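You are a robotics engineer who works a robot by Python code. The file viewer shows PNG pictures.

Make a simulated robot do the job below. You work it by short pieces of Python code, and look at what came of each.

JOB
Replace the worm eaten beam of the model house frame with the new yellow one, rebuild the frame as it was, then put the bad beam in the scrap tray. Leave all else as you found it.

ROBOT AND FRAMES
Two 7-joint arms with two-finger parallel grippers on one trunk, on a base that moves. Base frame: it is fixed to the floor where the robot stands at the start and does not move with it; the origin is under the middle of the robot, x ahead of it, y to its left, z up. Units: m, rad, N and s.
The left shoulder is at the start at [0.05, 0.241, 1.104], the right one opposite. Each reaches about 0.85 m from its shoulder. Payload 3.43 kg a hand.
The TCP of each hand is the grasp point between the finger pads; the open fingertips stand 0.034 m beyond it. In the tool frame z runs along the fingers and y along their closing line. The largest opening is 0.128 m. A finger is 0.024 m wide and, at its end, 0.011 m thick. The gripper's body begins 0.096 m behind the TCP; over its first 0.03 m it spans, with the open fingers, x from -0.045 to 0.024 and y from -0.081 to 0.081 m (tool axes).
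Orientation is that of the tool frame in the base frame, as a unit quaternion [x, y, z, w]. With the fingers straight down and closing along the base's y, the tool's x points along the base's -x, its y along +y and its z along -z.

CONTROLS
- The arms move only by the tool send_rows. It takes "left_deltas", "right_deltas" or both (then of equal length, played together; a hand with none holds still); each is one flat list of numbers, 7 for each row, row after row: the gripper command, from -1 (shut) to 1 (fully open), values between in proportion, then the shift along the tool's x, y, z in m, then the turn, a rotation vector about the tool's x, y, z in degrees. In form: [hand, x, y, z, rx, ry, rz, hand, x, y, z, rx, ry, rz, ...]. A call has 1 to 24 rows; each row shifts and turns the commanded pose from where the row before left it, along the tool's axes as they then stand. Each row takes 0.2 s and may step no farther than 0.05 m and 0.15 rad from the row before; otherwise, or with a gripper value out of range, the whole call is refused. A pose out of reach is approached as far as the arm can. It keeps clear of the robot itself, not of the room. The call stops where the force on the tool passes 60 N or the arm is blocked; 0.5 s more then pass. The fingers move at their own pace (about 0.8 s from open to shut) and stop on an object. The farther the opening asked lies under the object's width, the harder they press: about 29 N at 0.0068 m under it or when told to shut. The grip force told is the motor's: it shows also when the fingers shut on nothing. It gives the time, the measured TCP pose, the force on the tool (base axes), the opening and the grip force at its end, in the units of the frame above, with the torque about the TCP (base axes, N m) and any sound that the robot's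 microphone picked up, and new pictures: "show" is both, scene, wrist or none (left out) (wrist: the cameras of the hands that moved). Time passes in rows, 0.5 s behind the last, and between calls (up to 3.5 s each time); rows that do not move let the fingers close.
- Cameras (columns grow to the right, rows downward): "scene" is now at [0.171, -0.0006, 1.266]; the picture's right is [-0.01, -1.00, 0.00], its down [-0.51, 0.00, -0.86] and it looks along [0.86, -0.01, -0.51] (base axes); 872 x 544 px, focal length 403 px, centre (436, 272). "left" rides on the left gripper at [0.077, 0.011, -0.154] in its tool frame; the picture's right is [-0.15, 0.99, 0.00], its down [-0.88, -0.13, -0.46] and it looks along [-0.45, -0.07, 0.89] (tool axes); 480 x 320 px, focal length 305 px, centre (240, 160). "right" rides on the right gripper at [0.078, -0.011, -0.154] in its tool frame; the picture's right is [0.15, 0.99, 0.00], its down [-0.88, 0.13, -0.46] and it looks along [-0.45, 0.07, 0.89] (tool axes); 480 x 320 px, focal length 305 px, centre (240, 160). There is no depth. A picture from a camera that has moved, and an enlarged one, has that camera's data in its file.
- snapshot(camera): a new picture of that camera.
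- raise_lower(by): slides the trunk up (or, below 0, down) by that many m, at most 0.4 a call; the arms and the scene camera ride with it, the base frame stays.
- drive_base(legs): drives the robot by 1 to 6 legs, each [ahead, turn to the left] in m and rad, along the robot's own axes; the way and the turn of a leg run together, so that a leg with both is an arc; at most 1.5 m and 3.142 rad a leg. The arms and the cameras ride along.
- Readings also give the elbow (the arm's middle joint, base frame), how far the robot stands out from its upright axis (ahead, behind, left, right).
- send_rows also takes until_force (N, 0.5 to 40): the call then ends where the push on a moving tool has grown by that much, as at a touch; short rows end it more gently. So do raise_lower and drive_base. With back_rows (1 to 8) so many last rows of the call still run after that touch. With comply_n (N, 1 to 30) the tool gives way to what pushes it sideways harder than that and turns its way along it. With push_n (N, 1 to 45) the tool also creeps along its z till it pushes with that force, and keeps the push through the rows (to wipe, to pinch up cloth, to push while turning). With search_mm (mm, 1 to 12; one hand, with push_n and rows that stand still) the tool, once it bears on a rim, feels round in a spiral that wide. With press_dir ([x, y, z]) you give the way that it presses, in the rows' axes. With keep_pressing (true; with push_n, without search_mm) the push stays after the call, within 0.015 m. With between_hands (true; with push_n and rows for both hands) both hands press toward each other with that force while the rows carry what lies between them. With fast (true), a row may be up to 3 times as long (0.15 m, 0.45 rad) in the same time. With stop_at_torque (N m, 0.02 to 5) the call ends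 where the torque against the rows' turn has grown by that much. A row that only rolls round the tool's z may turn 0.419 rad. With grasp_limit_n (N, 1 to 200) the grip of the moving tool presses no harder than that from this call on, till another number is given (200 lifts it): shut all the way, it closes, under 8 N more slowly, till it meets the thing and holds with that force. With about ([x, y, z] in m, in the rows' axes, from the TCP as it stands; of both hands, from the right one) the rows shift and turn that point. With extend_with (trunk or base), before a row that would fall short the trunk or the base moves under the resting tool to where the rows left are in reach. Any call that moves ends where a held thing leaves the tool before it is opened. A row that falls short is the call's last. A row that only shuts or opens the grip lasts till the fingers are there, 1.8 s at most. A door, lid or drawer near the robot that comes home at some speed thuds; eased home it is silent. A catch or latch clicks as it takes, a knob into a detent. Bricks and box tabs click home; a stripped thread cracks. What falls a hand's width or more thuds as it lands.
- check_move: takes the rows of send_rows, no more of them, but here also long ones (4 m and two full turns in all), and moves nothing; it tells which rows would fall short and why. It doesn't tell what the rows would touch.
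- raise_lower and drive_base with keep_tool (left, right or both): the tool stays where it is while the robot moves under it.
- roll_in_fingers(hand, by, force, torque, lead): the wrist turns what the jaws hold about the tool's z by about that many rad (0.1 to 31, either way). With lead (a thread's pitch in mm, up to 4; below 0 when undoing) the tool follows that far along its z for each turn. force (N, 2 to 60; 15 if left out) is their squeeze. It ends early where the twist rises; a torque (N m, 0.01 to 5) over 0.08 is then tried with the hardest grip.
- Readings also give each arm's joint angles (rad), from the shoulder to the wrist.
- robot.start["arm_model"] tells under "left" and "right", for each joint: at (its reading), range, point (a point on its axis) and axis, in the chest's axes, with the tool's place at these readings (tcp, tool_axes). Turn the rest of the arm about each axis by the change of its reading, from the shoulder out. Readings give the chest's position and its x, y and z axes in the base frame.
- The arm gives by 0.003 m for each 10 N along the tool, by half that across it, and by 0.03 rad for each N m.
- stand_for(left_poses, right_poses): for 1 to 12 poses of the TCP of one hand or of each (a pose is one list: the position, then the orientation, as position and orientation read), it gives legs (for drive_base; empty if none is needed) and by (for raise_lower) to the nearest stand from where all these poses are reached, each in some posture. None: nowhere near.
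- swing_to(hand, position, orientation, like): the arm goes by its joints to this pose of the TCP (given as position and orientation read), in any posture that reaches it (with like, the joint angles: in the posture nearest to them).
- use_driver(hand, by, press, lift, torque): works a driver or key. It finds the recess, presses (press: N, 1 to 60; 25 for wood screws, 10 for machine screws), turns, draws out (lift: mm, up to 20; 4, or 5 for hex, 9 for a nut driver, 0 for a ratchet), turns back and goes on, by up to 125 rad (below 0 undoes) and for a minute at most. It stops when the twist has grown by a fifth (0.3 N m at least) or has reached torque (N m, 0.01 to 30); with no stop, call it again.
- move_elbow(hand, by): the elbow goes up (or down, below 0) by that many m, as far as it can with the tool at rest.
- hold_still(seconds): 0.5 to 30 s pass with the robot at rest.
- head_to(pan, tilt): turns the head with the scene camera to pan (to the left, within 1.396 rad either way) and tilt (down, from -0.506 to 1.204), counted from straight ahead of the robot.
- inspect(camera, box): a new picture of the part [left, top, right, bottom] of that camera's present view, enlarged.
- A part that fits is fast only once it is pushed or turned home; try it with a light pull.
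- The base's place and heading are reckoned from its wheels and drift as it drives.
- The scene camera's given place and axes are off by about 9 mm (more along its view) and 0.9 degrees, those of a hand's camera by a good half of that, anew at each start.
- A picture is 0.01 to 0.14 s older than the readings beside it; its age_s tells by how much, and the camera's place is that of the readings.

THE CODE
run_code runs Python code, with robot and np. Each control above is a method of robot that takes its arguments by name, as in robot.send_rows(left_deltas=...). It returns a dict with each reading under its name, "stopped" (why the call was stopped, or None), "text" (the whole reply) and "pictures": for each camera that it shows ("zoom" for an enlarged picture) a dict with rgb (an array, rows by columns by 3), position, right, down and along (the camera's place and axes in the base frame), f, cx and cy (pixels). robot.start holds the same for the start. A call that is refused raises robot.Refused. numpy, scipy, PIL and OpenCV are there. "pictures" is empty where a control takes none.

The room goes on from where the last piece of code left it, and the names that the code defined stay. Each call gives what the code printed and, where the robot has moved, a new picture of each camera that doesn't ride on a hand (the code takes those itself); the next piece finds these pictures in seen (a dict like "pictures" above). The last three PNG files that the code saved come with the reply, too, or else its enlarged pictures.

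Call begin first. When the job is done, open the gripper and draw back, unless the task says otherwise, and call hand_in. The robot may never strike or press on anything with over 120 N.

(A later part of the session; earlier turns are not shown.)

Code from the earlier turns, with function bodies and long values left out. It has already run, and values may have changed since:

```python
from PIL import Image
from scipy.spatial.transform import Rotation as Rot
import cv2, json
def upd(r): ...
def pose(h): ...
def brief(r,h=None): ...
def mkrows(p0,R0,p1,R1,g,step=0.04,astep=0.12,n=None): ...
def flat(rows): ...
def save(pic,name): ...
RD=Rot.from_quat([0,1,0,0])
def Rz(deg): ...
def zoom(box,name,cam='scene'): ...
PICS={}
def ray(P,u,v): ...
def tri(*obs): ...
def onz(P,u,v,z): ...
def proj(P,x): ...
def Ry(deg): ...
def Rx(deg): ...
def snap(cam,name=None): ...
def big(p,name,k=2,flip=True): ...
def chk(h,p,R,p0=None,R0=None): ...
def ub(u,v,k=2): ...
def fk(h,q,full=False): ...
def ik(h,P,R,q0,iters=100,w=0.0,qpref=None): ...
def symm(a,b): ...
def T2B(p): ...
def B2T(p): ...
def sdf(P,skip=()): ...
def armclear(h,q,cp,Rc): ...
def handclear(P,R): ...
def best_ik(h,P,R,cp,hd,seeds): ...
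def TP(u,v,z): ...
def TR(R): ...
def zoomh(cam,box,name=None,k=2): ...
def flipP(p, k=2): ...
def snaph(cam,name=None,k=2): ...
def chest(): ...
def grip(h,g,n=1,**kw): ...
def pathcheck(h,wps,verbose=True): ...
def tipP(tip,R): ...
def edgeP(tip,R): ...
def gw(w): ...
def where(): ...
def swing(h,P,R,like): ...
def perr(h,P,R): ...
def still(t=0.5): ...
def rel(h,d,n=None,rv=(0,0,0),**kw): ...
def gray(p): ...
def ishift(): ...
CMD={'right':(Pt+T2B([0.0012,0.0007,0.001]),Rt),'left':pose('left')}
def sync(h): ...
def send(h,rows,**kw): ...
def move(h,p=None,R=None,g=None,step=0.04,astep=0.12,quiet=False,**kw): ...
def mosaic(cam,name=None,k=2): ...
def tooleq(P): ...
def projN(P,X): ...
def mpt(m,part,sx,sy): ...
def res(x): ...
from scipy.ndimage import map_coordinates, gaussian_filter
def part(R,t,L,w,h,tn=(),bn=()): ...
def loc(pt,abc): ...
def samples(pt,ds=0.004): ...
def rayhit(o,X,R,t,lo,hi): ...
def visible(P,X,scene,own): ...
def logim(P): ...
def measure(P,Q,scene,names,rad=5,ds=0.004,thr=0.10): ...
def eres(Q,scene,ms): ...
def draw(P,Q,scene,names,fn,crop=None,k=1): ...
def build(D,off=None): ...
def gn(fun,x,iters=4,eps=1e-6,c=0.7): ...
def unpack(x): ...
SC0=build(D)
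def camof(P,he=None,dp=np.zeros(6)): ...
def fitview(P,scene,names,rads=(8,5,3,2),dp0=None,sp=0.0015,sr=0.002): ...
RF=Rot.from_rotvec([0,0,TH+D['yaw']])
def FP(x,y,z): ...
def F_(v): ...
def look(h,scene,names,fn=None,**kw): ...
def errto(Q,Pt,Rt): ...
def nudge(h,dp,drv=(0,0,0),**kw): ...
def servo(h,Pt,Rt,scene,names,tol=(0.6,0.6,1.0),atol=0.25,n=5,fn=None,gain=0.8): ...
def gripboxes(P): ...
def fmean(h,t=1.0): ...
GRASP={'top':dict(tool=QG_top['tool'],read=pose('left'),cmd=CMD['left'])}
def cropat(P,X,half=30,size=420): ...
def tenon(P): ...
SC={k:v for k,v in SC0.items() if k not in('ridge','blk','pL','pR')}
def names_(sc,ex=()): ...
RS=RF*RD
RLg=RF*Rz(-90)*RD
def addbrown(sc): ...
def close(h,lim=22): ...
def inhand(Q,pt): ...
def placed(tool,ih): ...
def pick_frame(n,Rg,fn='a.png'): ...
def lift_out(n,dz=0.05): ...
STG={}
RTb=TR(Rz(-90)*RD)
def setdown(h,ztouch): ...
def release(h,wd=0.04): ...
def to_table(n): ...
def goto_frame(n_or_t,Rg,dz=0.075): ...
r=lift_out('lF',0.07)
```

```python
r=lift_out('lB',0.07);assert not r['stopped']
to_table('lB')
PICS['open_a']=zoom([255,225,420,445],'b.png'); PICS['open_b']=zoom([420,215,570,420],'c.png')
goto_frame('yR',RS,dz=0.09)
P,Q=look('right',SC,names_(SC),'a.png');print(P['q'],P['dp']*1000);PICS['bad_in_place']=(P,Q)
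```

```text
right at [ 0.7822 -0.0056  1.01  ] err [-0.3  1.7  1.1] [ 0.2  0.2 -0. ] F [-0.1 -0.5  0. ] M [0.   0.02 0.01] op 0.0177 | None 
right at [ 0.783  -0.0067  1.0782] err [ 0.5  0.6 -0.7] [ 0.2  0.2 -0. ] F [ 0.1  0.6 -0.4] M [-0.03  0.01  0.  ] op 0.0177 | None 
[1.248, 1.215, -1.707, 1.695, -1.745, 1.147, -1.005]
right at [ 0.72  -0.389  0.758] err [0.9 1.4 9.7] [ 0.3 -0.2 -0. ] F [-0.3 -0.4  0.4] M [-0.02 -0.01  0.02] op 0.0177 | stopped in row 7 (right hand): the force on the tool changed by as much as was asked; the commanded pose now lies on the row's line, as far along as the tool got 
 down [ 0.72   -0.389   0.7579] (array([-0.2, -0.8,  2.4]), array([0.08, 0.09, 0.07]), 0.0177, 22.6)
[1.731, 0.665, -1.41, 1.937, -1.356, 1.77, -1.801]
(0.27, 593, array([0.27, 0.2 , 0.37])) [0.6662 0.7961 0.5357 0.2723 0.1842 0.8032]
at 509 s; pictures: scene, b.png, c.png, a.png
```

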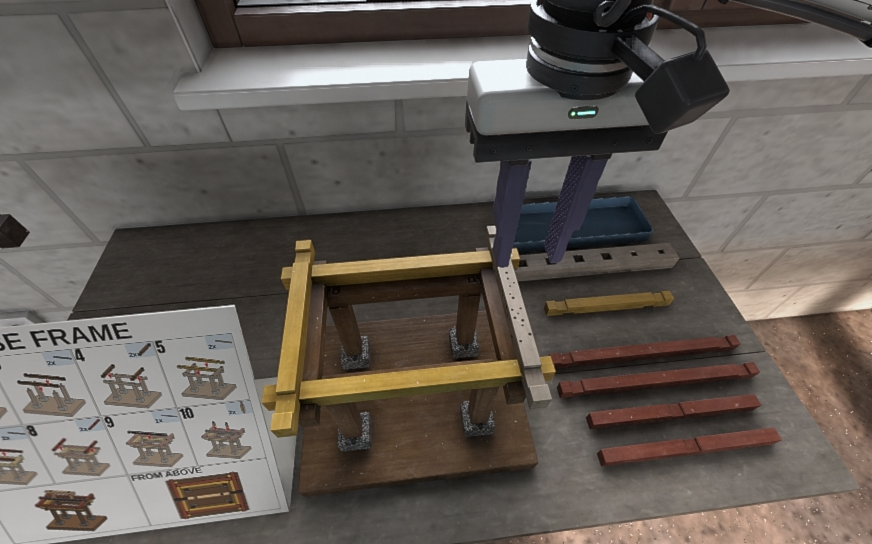

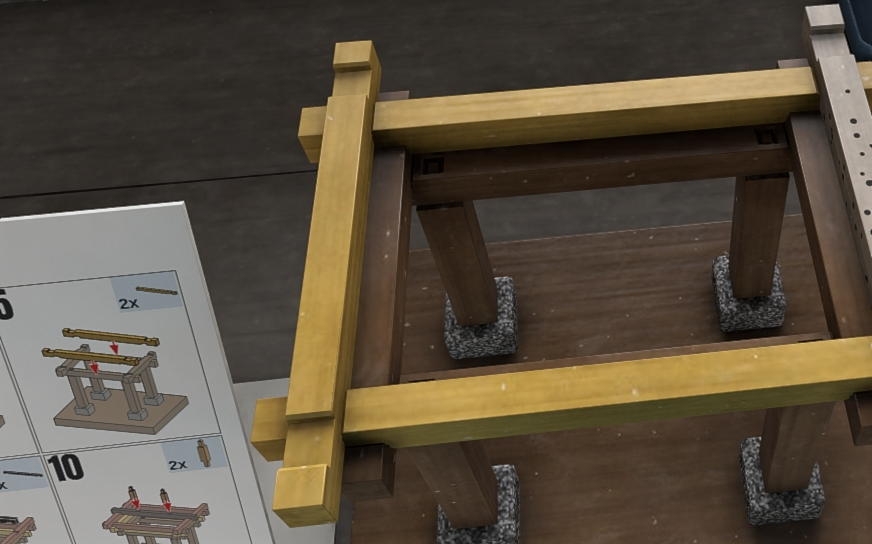

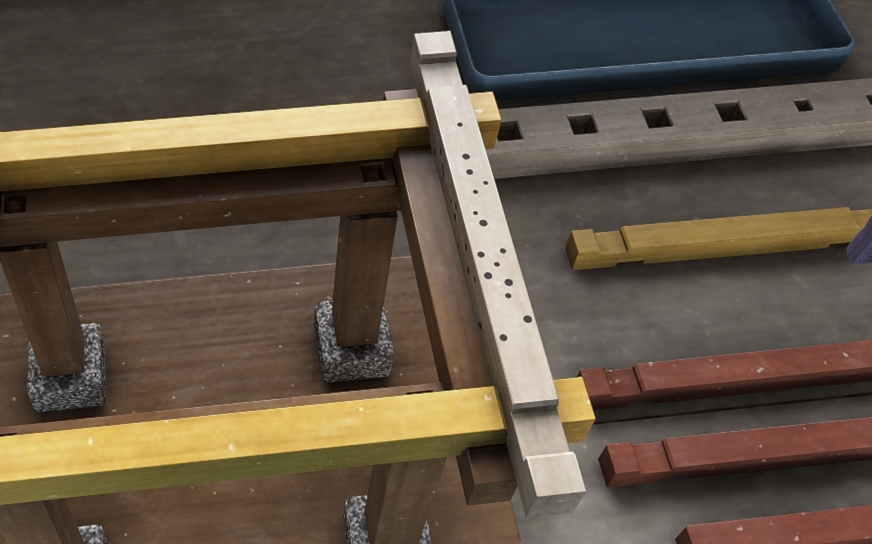

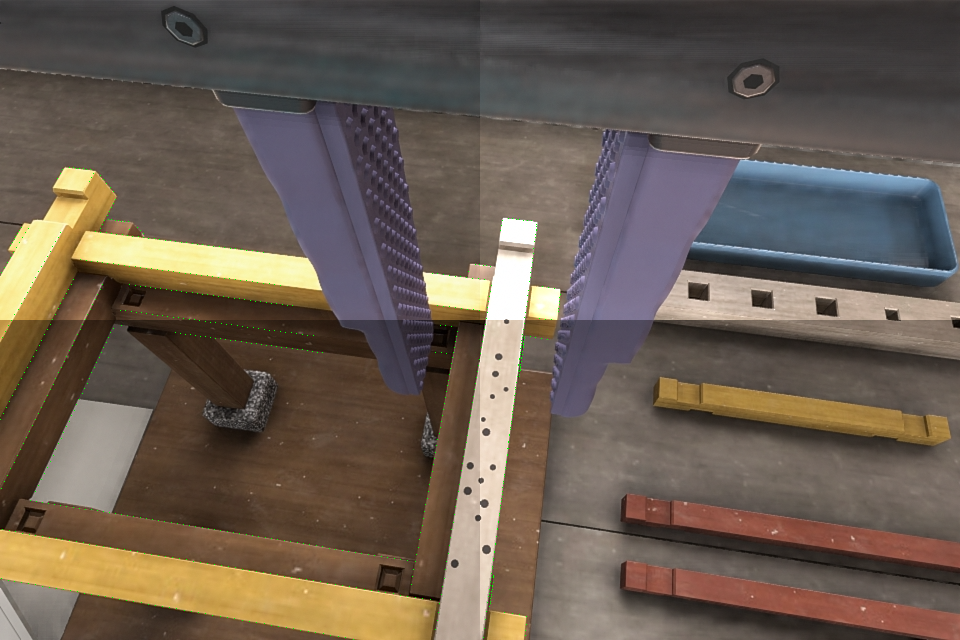

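```python
close.__defaults__=(13,)
pick_frame('yR',RS)
close.__defaults__=(22,)
r=lift_out('yR',0.07);assert not r['stopped']
PICS['open_c']=zoom([440,215,580,420],'b.png')
to_table('yR')
P=mosaic('right','c.png')
```

```text
hover [ 0.75  0.04 35.14] [-0.35  0.06 -0.03] (0.29, 471, array([0.18, 0.12, 0.33]))
 servo [-1.09  0.57 -0.33] [ 0.1   0.14 -0.04] (0.34, 393, array([0.13, 0.09, 0.3 ]))
 servo [-0.01  0.51 -0.32] [ 0.1   0.14 -0.05] (0.34, 393, array([0.13, 0.09, 0.3 ]))
 servo [-0.14 -0.42 -0.37] [ 0.09  0.14 -0.06] (0.38, 396, array([0.14, 0.09, 0.31]))
 closed (array([ 0.5, -0.3, -0.3]), array([ 0.  ,  0.02, -0.01])) -> (array([ 0.7, -0.5,  0.4]), array([-0.01,  0.02,  0.02]), 0.0175, 10.9)
 in hand [-0.528   0.1878 16.048 ] (0.34, 264, array([0.16, 0.22, 0.36]))
right at [ 0.6913 -0.1269  0.9968] err [-1.4  0.  -0.2] [-0.3  0.  -0. ] F [ 0.7 -0.8 -1.5] M [-0.01  0.01  0.01] op 0.0175 | None 
right at [ 0.6941 -0.1254  1.0678] err [1.4 1.4 0.8] [-0.3  0.2  0.1] F [ 0.7 -0.1 -0.4] M [0.01 0.02 0.01] op 0.0175 | None 
[1.271, 1.082, -1.682, 1.487, -1.691, 1.189, -1.096]
right at [ 0.7708 -0.3883  0.7576] err [0.3 1.1 7.4] [-0.2  0.1  0.1] F [-0.1  0.1  0.6] M [ 0.01 -0.    0.  ] op 0.0175 | stopped in row 10 (right hand): the force on the tool changed by as much as was asked; the commanded pose now lies on the row's line, as far along as the tool got 
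 down [ 0.7709 -0.3885  0.7576] (array([0.4, 1.3, 2.6]), array([-0.01,  0.02, -0.02]), 0.0175, 11.5)
at 546 s; pictures: scene, a.png, b.png, c.png
```

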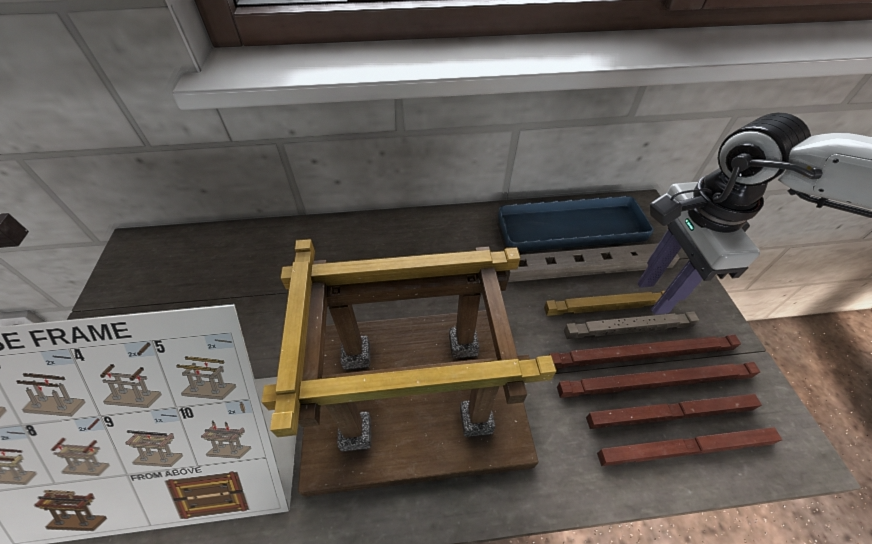

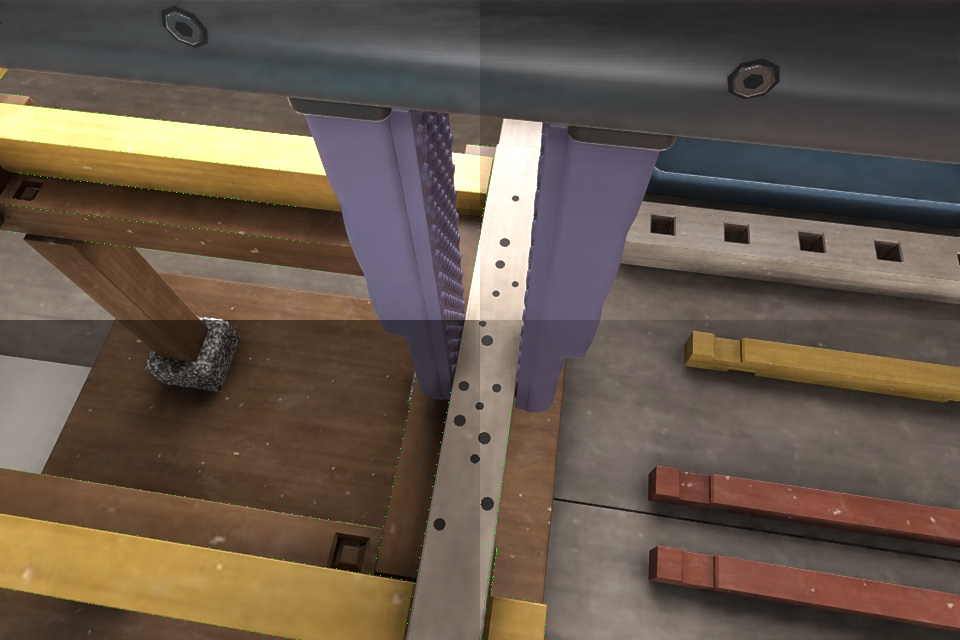

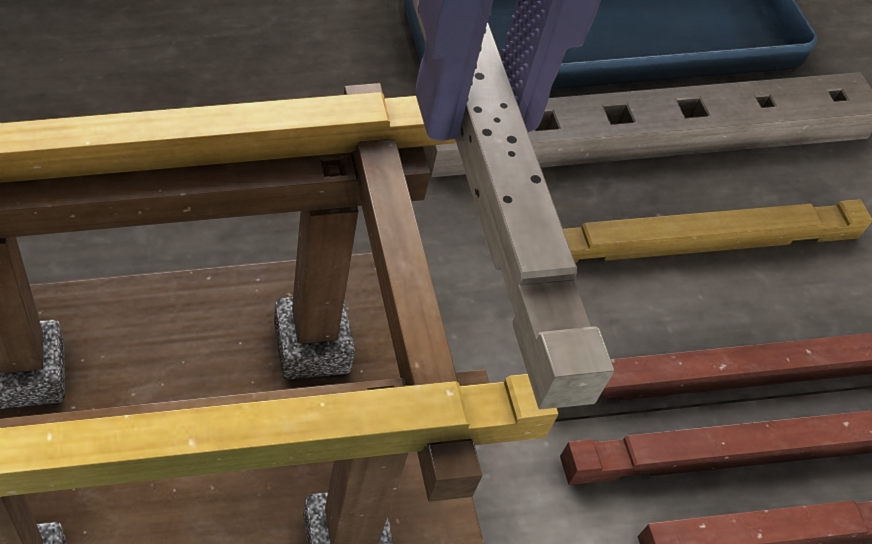

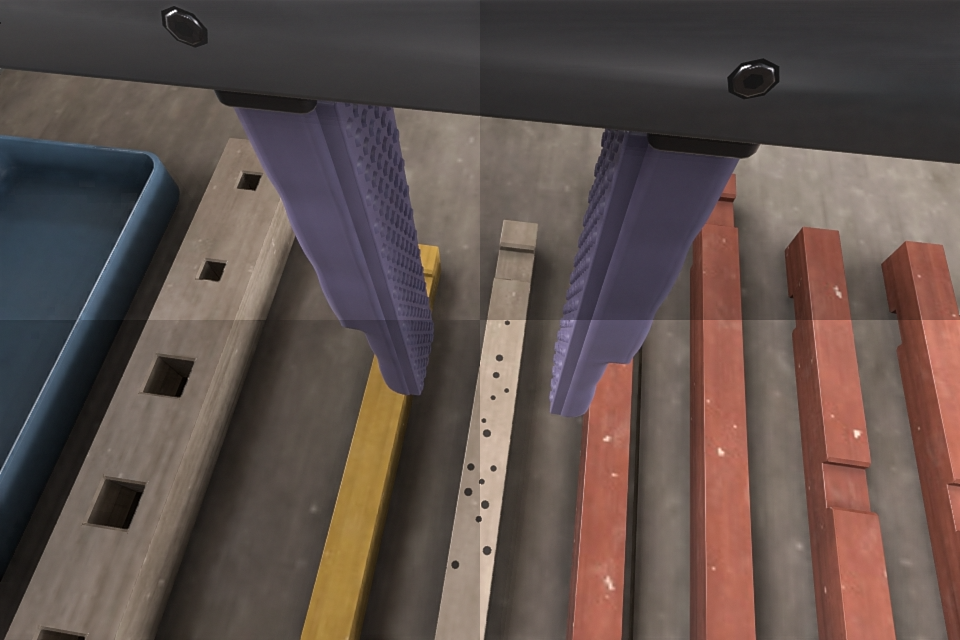

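```python
ZT=0.7425
def flatpart(pt,z=ZT):
    ax=pt['R'].apply([1,0,0]);return dict(pt,R=Rot.from_rotvec([0,0,np.arctan2(ax[1],ax[0])]),t=np.r_[pt['t'][:2],z])
TS={n:flatpart(STG[n]['part']) for n in STG}
TS['new']=dict(TS['yR'],t=TP(0.812,-0.375,ZT))
r=grip('right',gw(0.1))
VT=[]
for p_ in ([0.79,-0.31,0.93],[0.66,-0.29,0.96],[0.80,-0.36,0.86]):
    r=move('right',TP(*p_),RTb,step=0.025);still(0.5);VT.append(mosaic('right'))
draw(VT[0],camof(VT[0]),TS,list(TS),'a.png');draw(VT[2],camof(VT[2]),TS,list(TS),'b.png')
```

```text
right at [ 0.7907 -0.3104  0.9287] err [ 0.7 -0.4 -1.3] [-0.1  0.2  0.3] F [-0.1 -0.1  1. ] M [-0.02 -0.05 -0.01] op 0.0997 | None 
right at [ 0.658  -0.2917  0.9609] err [-2.  -1.7  0.9] [0.  0.  0.3] F [ 0.5 -0.3  0.3] M [-0.04 -0.01 -0.01] op 0.0997 | None 
right at [ 0.7945 -0.3615  0.8592] err [-5.5 -1.5 -0.8] [0.  0.2 0.3] F [-0.8 -0.2 -0.1] M [-0.01  0.01 -0.03] op 0.0997 | None
at 554 s; pictures: scene, a.png, b.png
```

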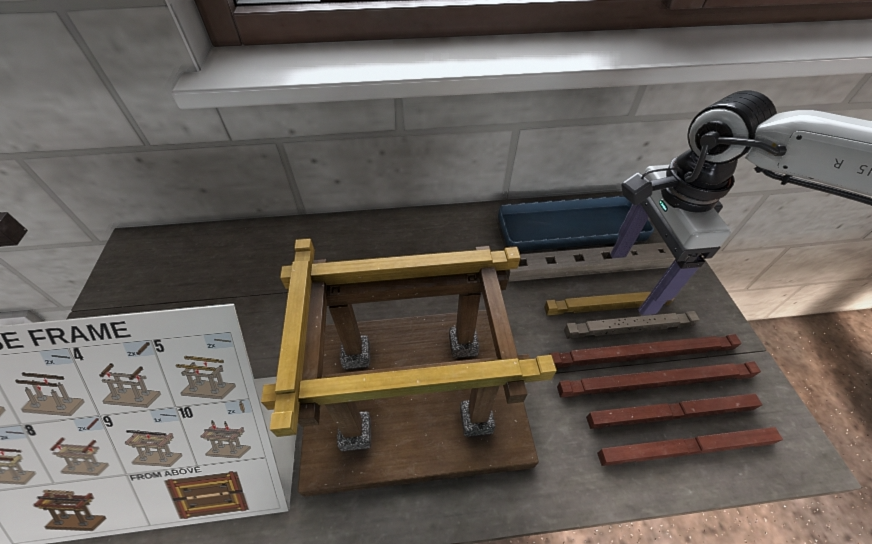

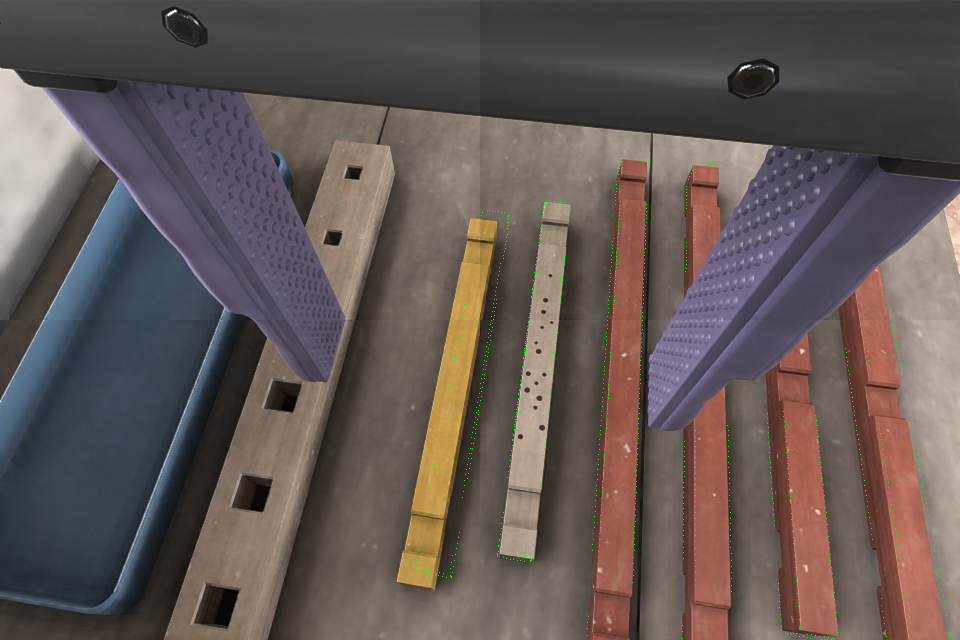

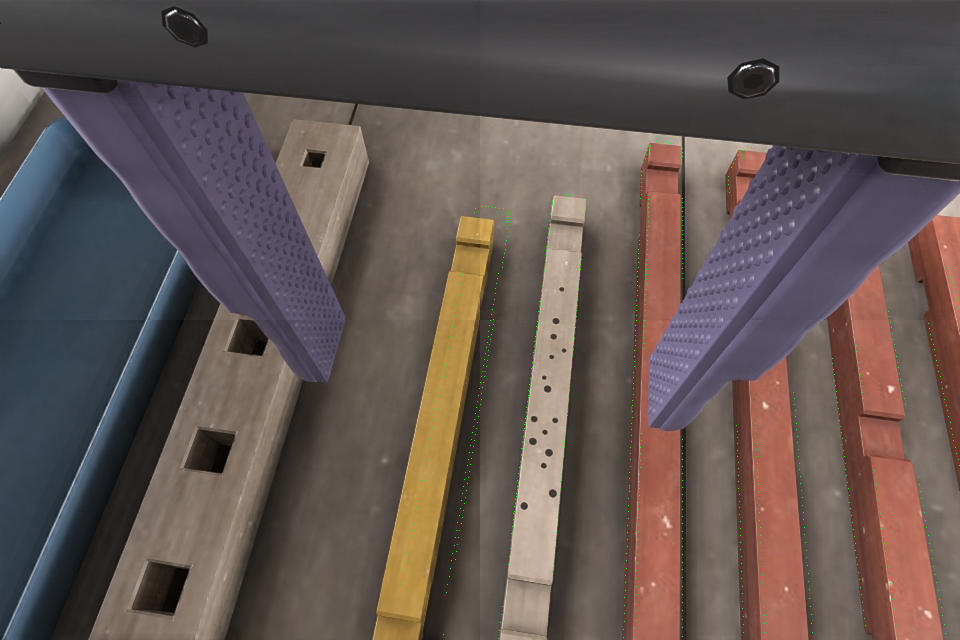

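```python
TS['new']['t']=TP(0.821,-0.368,ZT)
def shifted(sc,names,y,dz=0):
    o=dict(sc)
    for i,n in enumerate(names):
        f=y[3*i:3*i+3];o[n]=dict(sc[n],t=sc[n]['t']+np.array([f[0],f[1],dz]),R=Rot.from_rotvec([0,0,f[2]])*sc[n]['R'])
    return o
def fitparts(views,sc,free,use,rads=(7,5,3,2),sp=0.004,sa=0.02,sz=0.002):
    k=3*len(free);y=np.zeros(k+1+6*len(views))
    for rad in rads:
        s_=shifted(sc,free,y,y[k]);MS=[measure(P,camof(P,None,y[k+1+6*j:k+7+6*j]),s_,use,rad,ds=0.005) for j,P in enumerate(views)]
        def fun(y):
            s_=shifted(sc,free,y,y[k]);dl=y[k+1:].reshape(-1,6)
            pri=np.r_[(y[:k].reshape(-1,3)/[sp,sp,sa]).ravel(),y[k]/sz,(dl/([0.0007]*3+[0.0012]*3)).ravel()]
            e=np.concatenate([eres(camof(P,None,dl[j]),s_,MS[j]) for j,P in enumerate(views)])
            return np.r_[pri,e],np.r_[np.zeros(len(pri),bool),np.ones(len(e),bool)]
        y,cov=gn(fun,y,iters=2,c=rad/4)
    r_,rob=fun(y);print('fit',np.median(np.abs(r_[rob])).round(2),'dz',(y[k]*1000).round(2))
    for i,n in enumerate(free): print('  ',n,(F_(np.r_[y[3*i:3*i+2],0])[:2]*1000).round(2),np.degrees(y[3*i+2]).round(2))
    return shifted(sc,free,y,y[k]),y[k+1:].reshape(-1,6)
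TS,dl=fitparts(VT,TS,list(TS),list(TS))
print(dl*1000);print(B2T(TS['new']['t']))
draw(VT[0],camof(VT[0],None,dl[0]),TS,list(TS),'b.png')
def toolfor(pt,ih):
    R=pt['R']*ih['R'].inv();return pt['t']-R.apply(ih['t']),R
def pick_table(n,fn='a.png',lim=22):
    h='right';pt=TS[n];ax=B2T(pt['R'].apply([1,0,0]));az=np.degrees(np.arctan2(ax[1],ax[0]))%180-180
    Rg=TR(Rz(az)*RD);tgt=pt['t']+[0,0,0.0165]
    grip(h,gw(0.04))
    move(h,tgt+[0,0,0.09],Rg,step=0.025,quiet=True);still(0.5)
    P,Q=look(h,TS,list(TS));e,a=errto(Q,tgt+[0,0,0.035],Rg);print(' high',F_(e*1000).round(2),np.degrees(F_(a)).round(2),P['q'])
    nudge(h,-e,-0.6*a,step=0.015);still(0.5)
    P,Q=look(h,TS,list(TS));e,a=errto(Q,tgt,Rg);print(' hover',F_(e*1000).round(2),np.degrees(F_(a)).round(2),P['q'])
    assert np.abs(e[:2]).max()<0.005
    r=nudge(h,-e,-0.6*a,step=0.005,until_force=4);still(0.5);assert not r['stopped']
    P,Q=servo(h,tgt,Rg,TS,list(TS),tol=(0.9,0.9,0.9),atol=0.33,n=5)
    close(h,lim)
    P,Q=look(h,TS,[k for k in TS if k!=n]);ih=inhand(Q,pt);print(' in hand',ih['t']*1000,P['q'])
    draw(P,Q,TS,list(TS),fn);TS.pop(n)
    move(h,CMD[h][0]+[0,0,0.02],None,step=0.004,quiet=True);move(h,CMD[h][0]+[0,0,0.05],None,step=0.015,quiet=True);still(0.5)
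    return ih,P
IH,Pn=pick_table('new')
```

```text
fit 0.17 dz -0.76
   sR [1.1  0.79] -0.34
   sL [-0.62 -1.32] -0.14
   lF [0.84 1.37] 0.22
   lB [0.12 0.04] 0.04
   yR [-0.6   0.48] 0.14
   new [-1.48  0.38] -0.33
[[-0.0367 -0.09    0.0768 -0.1415 -0.0569 -0.5908]
 [ 0.4397  0.0071 -0.5872  0.2524  0.0319  0.2799]
 [-0.3744  0.0338  0.6039  0.1241  0.169   0.3986]]
[ 0.8195 -0.3676  0.7417]
 high [-3.82 -0.03 56.06] [0.24 0.18 0.08] (0.23, 527, array([0.23, 0.57, 0.35]))
 hover [ 2.68  0.62 35.26] [-0.18 -0.2   0.04] (0.25, 396, array([0.18, 0.62, 0.3 ]))
 servo [ 1.51 -0.54 -0.21] [-0.19 -0.19  0.05] (0.29, 292, array([0.27, 1.48, 0.26]))
 servo [-0.19 -0.9  -0.56] [0.23 0.43 0.03] (0.3, 296, array([0.27, 1.48, 0.26]))
 servo [ 0.65  0.07 -0.31] [ 0.17 -0.22  0.04] (0.28, 294, array([0.27, 1.48, 0.26]))
 closed (array([0.4, 0.1, 0. ]), array([-0.04, -0.01, -0.02])) -> (array([ 0.1, -1.3,  1. ]), array([-0.01, -0.01, -0.02]), 0.0178, 19.9)
 in hand [-0.1948 -0.9995 16.348 ] (0.26, 218, array([0.32, 1.48, 0.45]))
at 574 s; pictures: scene, b.png, a.png
```

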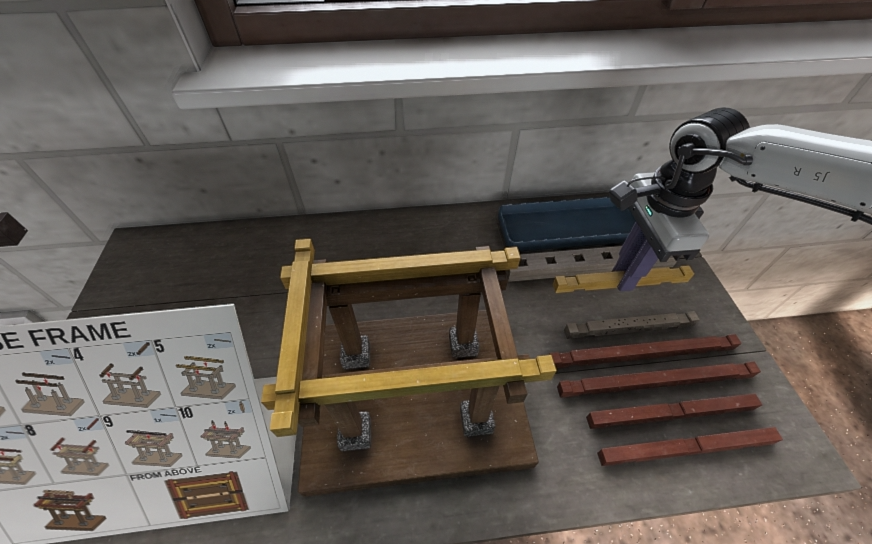

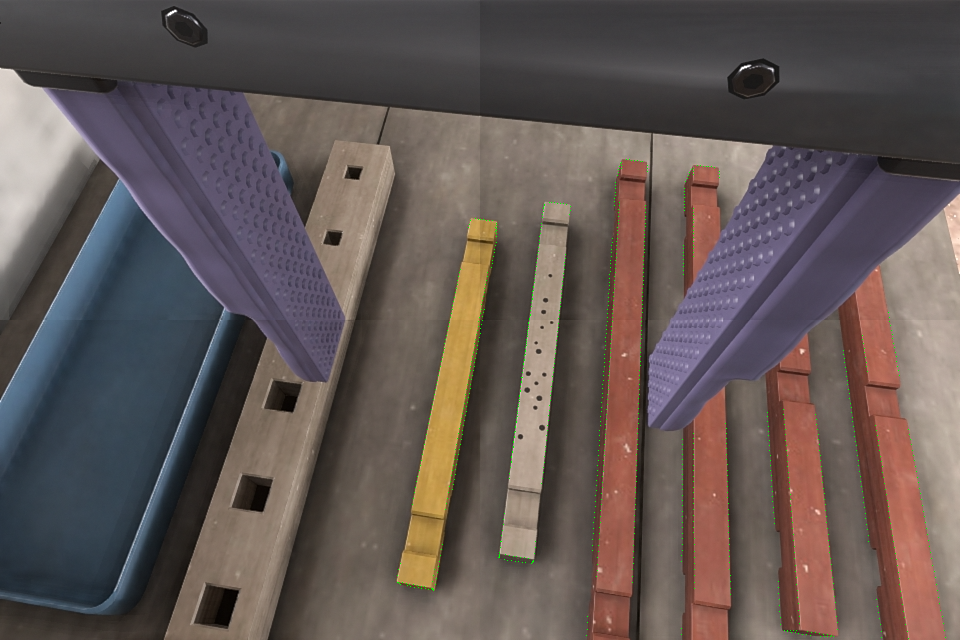

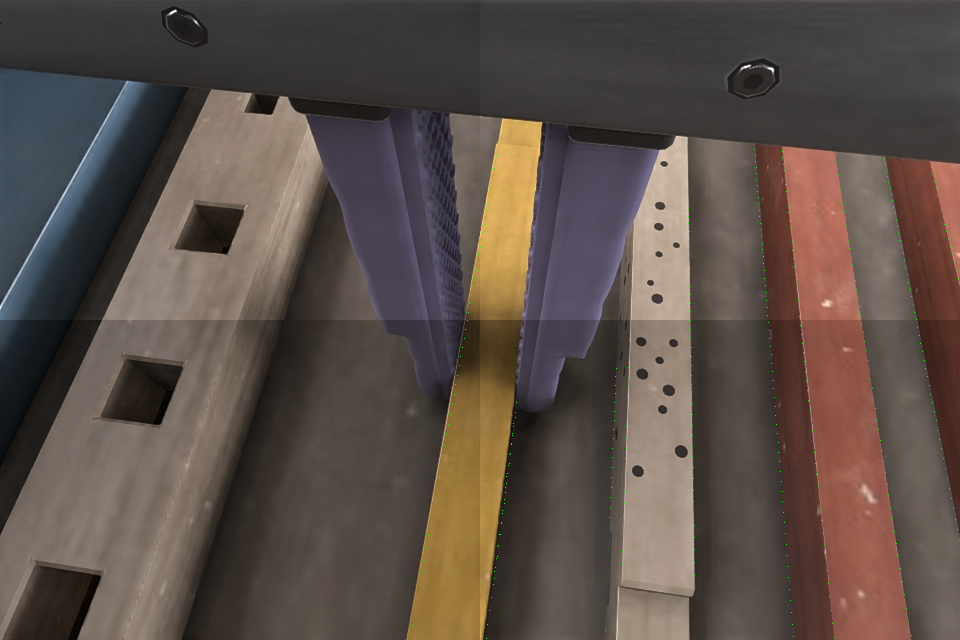

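```python
def mod_ih(ih,d): return dict(ih,t=ih['t']+d[:3],R=Rot.from_rotvec(d[3:])*ih['R'])
def fit_inhand(P,ih,verbose=True):
    Q=camof(P);d=np.zeros(6)
    for rad in (6,4,2.5):
        sc={'x':placed(Q['tool'],mod_ih(ih,d))};ms=measure(P,Q,sc,['x'],rad,ds=0.002,thr=0.25)
        def fun(d):
            e=eres(Q,{'x':placed(Q['tool'],mod_ih(ih,d))},ms);pri=d/[1e-5,0.002,0.0004,0.002,0.002,0.02]
            return np.r_[pri,e],np.r_[np.zeros(6,bool),np.ones(len(e),bool)]
        d,cov=gn(fun,d,iters=2,c=rad/4)
    r_,rob=fun(d);o=mod_ih(ih,d);ax=o['R'].apply([1,0,0]);ax*=np.sign(ax[0])
    if verbose: print(' inhand t',(o['t']*1000).round(2),'yaw %.2f pitch %.2f'%(np.degrees(ax[1]),np.degrees(ax[2])),np.median(np.abs(r_[rob])).round(2),rob.sum())
    return o
def strip(P,ih,x0=-0.10,x1=0.08,res=0.0001):
    Q=camof(P);p,R=Q['tool'];xs=np.arange(x0,x1,res);ys=np.arange(-0.009,0.009,res)
    ax=ih['R'].apply([1,0,0]);ax*=np.sign(ax[0]);ay=np.cross([0,0,1],ax)
    G=ih['t']+xs[None,:,None]*ax+ys[:,None,None]*ay
    uv=projN(Q,p+R.apply(G.reshape(-1,3))).reshape(len(ys),len(xs),2).astype(np.float32)-0.5
    return cv2.remap(P['rgb'],uv[...,0],uv[...,1],cv2.INTER_CUBIC)
for n in GRASP:
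    if n!='top': print(n,end='');GRASP[n]['ihf']=fit_inhand(GRASP[n]['P'],GRASP[n]['ih'])
Ph=mosaic('right');IH=fit_inhand(Ph,IH)
def show2(a,b,fn,x0=0,x1=900):
    im=np.vstack([a[:,x0:x1],np.zeros((4,x1-x0,3),np.uint8),b[:,x0:x1]]).copy()
    for xx in range(0,x1-x0,50): im[178:186,xx]=(0,255,0)
    Image.fromarray(im).save(fn)
a=strip(GRASP['yR']['P'],GRASP['yR']['ihf']);b=strip(Ph,IH)
show2(a,b,'a.png')
for s_ in (a,b):
    pr=s_[40:140].astype(float).mean((0,2));g=np.gradient(gaussian_filter(pr,3));i=150+np.abs(g[150:300]).argmax();print(-100+i*0.1,g[i])
```

```text
sR inhand t [-0.13 -0.19 15.36] yaw 0.20 pitch 0.14 0.54 123
sL inhand t [ 0.25 -0.12 15.38] yaw 0.41 pitch -0.21 0.42 121
lF inhand t [-0.7  -0.15 16.87] yaw 0.35 pitch -0.10 0.59 119
lB inhand t [-0.58 -0.16 15.21] yaw -0.00 pitch 0.23 0.19 122
yR inhand t [-0.53 -0.15 16.13] yaw 0.20 pitch -0.06 0.27 107
 inhand t [-0.19 -0.08 16.25] yaw 0.00 pitch 0.17 0.35 108
-79.1 0.6103443810834079
-79.6 1.286688982373505
at 574 s; pictures: a.png
```

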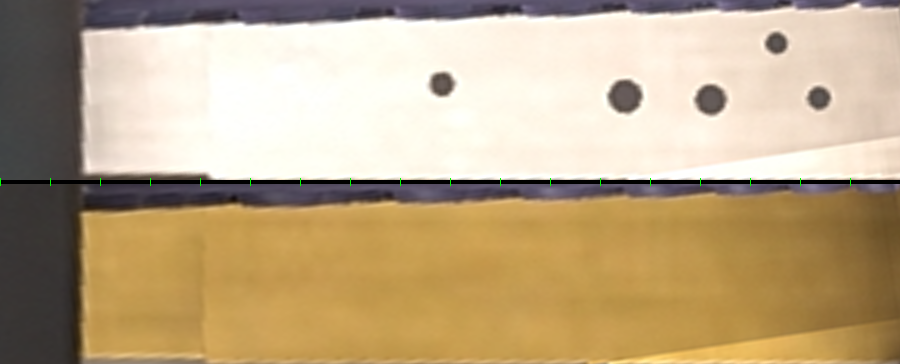

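```python
IH['t']=IH['t']+[-0.0005,0,0]
def toolfor(pt,ih,Ra):
    c=[pt['R']*Rz(a)*ih['R'].inv() for a in (0,180)];R=min(c,key=lambda R:(R*Ra.inv()).magnitude())
    return pt['t']-R.apply(ih['t']),R
def lookheld(h,ih,fn=None):
    P=mosaic(h);sc=dict(SC,held=placed(P['tool'],ih))
    Q=fitview(P,sc,names_(SC))
    if fn:
        sc=dict(SC,held=placed(Q['tool'],ih));draw(P,Q,sc,names_(sc),fn)
    return P,Q
def servoheld(h,ih,Pt,Rt,tol=(0.5,0.5,1.0),atol=0.3,n=8,fn=None,gain=0.75):
    for i in range(n):
        P,Q=lookheld(h,ih,fn);e,a=errto(Q,Pt,Rt)
        print(' servo',F_(e*1000).round(2),np.degrees(F_(a)).round(2),P['q'][:2])
        if np.all(np.abs(F_(e*1000))<tol) and np.degrees(np.abs(a)).max()<atol: break
        if i==n-1: break
        nudge(h,-gain*e,-0.5*a);still(0.5)
    return P,Q
def approach(n,ih,Ra,fn='a.png'):
    h='right';Pt,Rt=toolfor(SC0[n],ih,Ra)
    goto_frame(Pt,Rt,dz=0.05)
    P,Q=lookheld(h,ih);e,a=errto(Q,Pt+[0,0,0.02],Rt);print(' high',F_(e*1000).round(2),np.degrees(F_(a)).round(2),P['q'])
    assert np.abs(e[:2]).max()<0.008
    nudge(h,-e,-0.6*a,step=0.01);still(0.5)
    P,Q=servoheld(h,ih,Pt+[0,0,0.02],Rt,tol=(1,1,1.5),atol=0.4,n=4)
    e,a=errto(Q,Pt+[0,0,0.009],Rt);r=nudge(h,-e*[0.5,0.5,1],step=0.002,until_force=3);still(0.5)
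    P,Q=servoheld(h,ih,Pt+[0,0,0.009],Rt,fn=fn)
    return Pt,Rt,P,Q
Pt,Rt,P,Q=approach('yR',IH,RS)
zoom([500,335,580,415],'b.png');zoom([460,215,540,285],'c.png')
```

```text
[1.655, 0.689, -1.436, 1.974, -1.426, 1.712, -1.799]
 high [ 0.24 -0.2  33.15] [ 0.18  0.37 -0.07] (0.24, 359, array([0.22, 0.27, 0.41]))
 servo [-0.77 -0.47 -2.09] [ 0.09 -0.17 -0.08] (0.31, 306)
 servo [ 0.46  0.52 -0.86] [ 0.1  -0.17 -0.06] (0.3, 306)
 servo [ 0.07 -0.15 -0.3 ] [ 0.1  -0.16 -0.06] (0.3, 278)
at 590 s; pictures: scene, a.png, b.png, c.png
```

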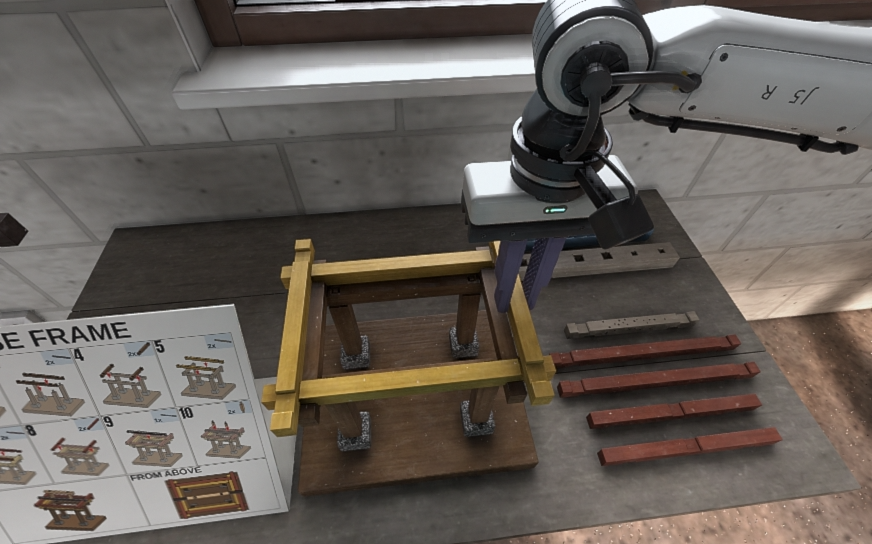

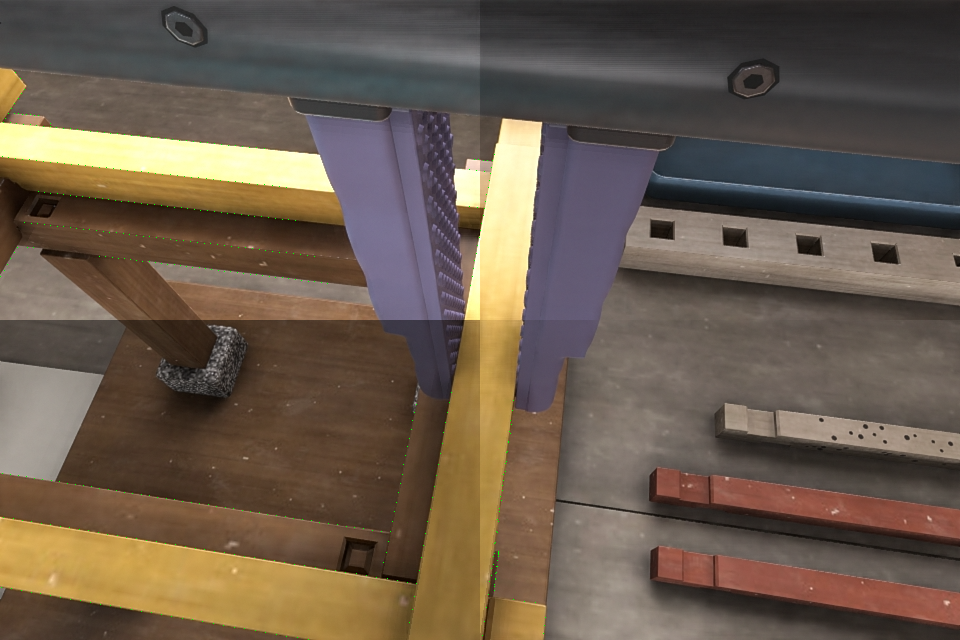

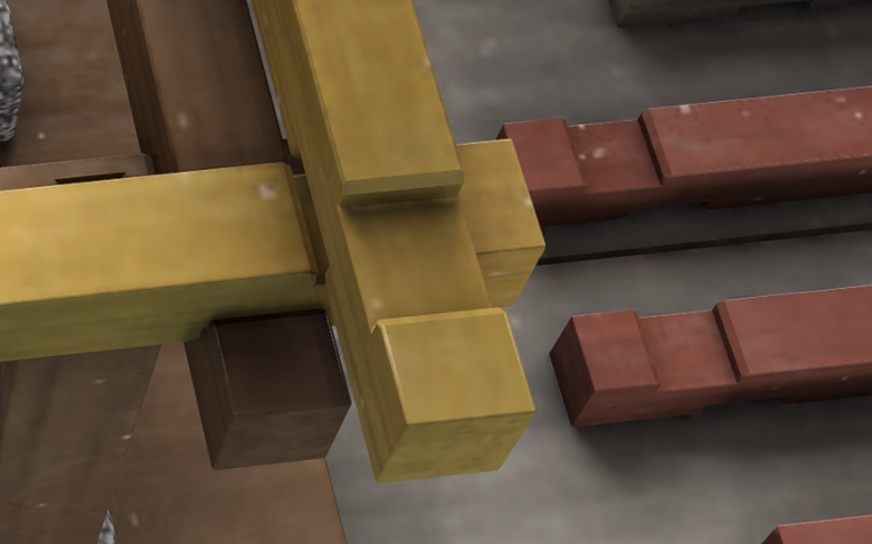

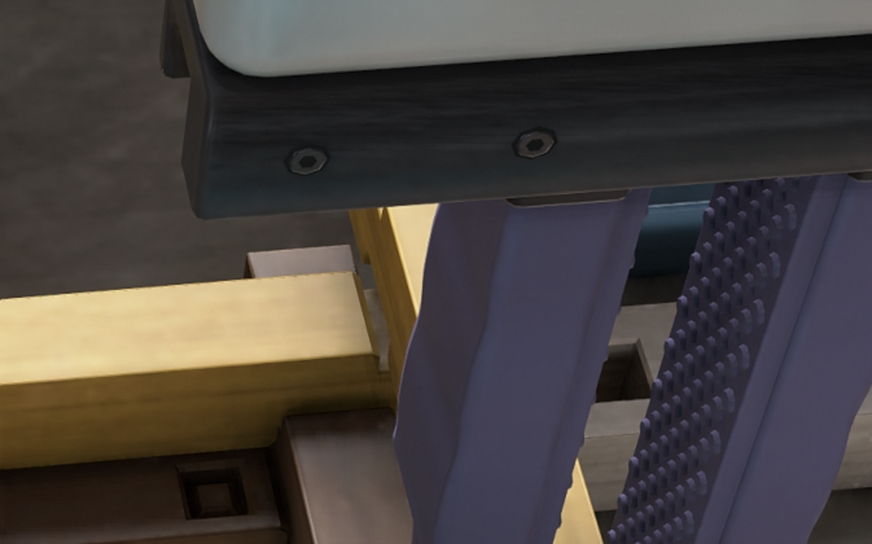

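```python
def lower(h,ih,Pt,Rt,dz=0.012,f=3):
    r=move(h,CMD[h][0]+[0,0,-dz],None,step=0.0007,until_force=f,quiet=True)
    fm=fmean(h);P,Q=lookheld(h,ih);e,a=errto(Q,Pt,Rt)
    print(' lowered',F_(e*1000).round(2),np.degrees(F_(a)).round(2),P['q'][:2],'F',fm[0],'M',fm[1],'stop' if r['stopped'] else 'nostop')
    return e,a,P,Q
e,a,P,Q=lower('right',IH,Pt,Rt)
zoom([500,335,580,415],'b.png');zoom([460,215,540,285],'c.png')
```

```text
right at [ 0.6921 -0.1255  0.9819] err [0.1 0.2 3.2] [ 0.2  0.2 -0.1] F [-0.2 -0.5  0.5] M [-0.    0.03 -0.03] op 0.0178 | stopped in row 18 (right hand): the force on the tool changed by as much as was asked; the commanded pose now lies on the row's line, as far along as the tool got 
 lowered [ 0.3  -0.04 -0.58] [-0.    0.07  0.  ] (0.43, 267) F [-0.2 -0.3 -0.3] M [-0.05  0.03  0.01] stop
at 595 s; pictures: scene, b.png, c.png
```

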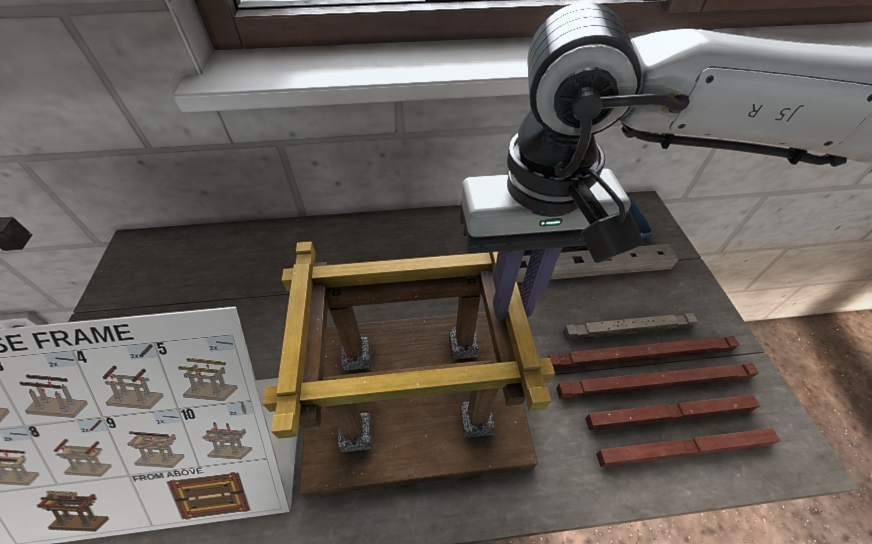

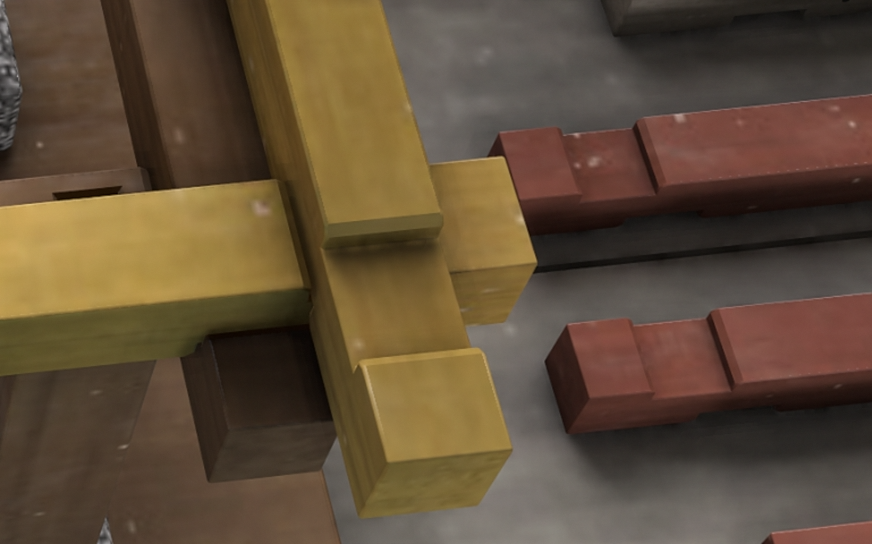

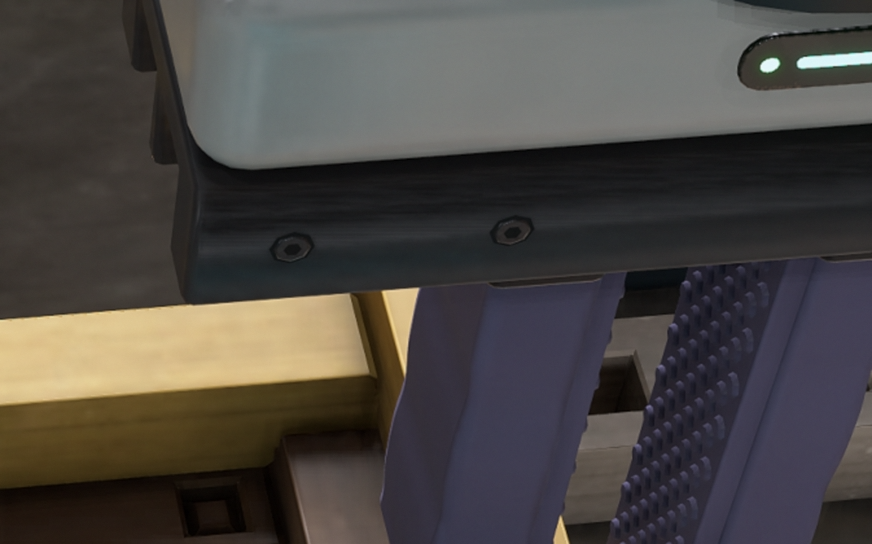

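```python
def check6(views,sc,free,use):
    k=6*len(free);y=np.zeros(k+6*len(views))
    for j,P in enumerate(views):
        fitview(P,sc,use);y[k+6*j:k+6*j+6]=P['dp']
    def mv(y):
        o=dict(sc)
        for i,n in enumerate(free):
            f=y[6*i:6*i+6];o[n]=dict(sc[n],t=sc[n]['t']+RF.apply(f[:3]),R=Rot.from_rotvec(RF.apply(f[3:]))*sc[n]['R'])
        return o
    for rad in (6,4,2):
        s_=mv(y);MS=[measure(P,camof(P,None,y[k+6*j:k+6*j+6]),s_,use,rad,ds=0.004) for j,P in enumerate(views)]
        def fun(y):
            s_=mv(y);dl=y[k:].reshape(-1,6)
            pri=np.r_[(y[:k].reshape(-1,6)/[.003,.003,.003,.02,.02,.02]).ravel(),(dl/([0.001]*3+[0.002]*3)).ravel()]
            e=np.concatenate([eres(camof(P,None,dl[j]),s_,MS[j]) for j,P in enumerate(views)])
            return np.r_[pri,e],np.r_[np.zeros(len(pri),bool),np.ones(len(e),bool)]
        y,cov=gn(fun,y,iters=1,c=rad/4)
    sd=np.sqrt(np.diag(cov))
    for i,n in enumerate(free): print('  ',n,'mm',(y[6*i:6*i+3]*1000).round(2),'deg',np.degrees(y[6*i+3:6*i+6]).round(2),'sd mm',(sd[6*i:6*i+3]*1000).round(2))
    return mv(y),y[k:].reshape(-1,6)
def finish(n,h='right',fn='a.png'):
    release(h)
    move(h,CMD[h][0]+[0,0,0.025],None,step=0.005,quiet=True);SC[n]=SC0[n]
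    move(h,CMD[h][0]+[0,0,0.06],None,step=0.02,quiet=True);still(0.5)
    P=mosaic(h);Q=fitview(P,SC,names_(SC));print(P['q'],(P['dp'][:3]*1000).round(2));draw(P,Q,SC,names_(SC),fn);return P
P1=finish('yR')
r=grip('right',gw(0.1))
r=move('right',FP(0.0,-0.02,1.09),RLg,step=0.025,astep=0.08,quiet=True);still(0.5);P2=mosaic('right')
s_,dl=check6([P1,P2],SC,['yR'],names_(SC))
draw(P2,camof(P2,None,dl[1]),SC,names_(SC),'b.png')
zoom([420,215,570,420],'c.png')
```

```text
(0.37, 587, array([0.27, 0.19, 0.38])) [ 0.75  0.4  -0.18]
   yR mm [-0.47  0.31  0.03] deg [ 0.24 -0.03 -0.11] sd mm [0.92 0.2  0.53]
at 605 s; pictures: scene, a.png, b.png, c.png
```

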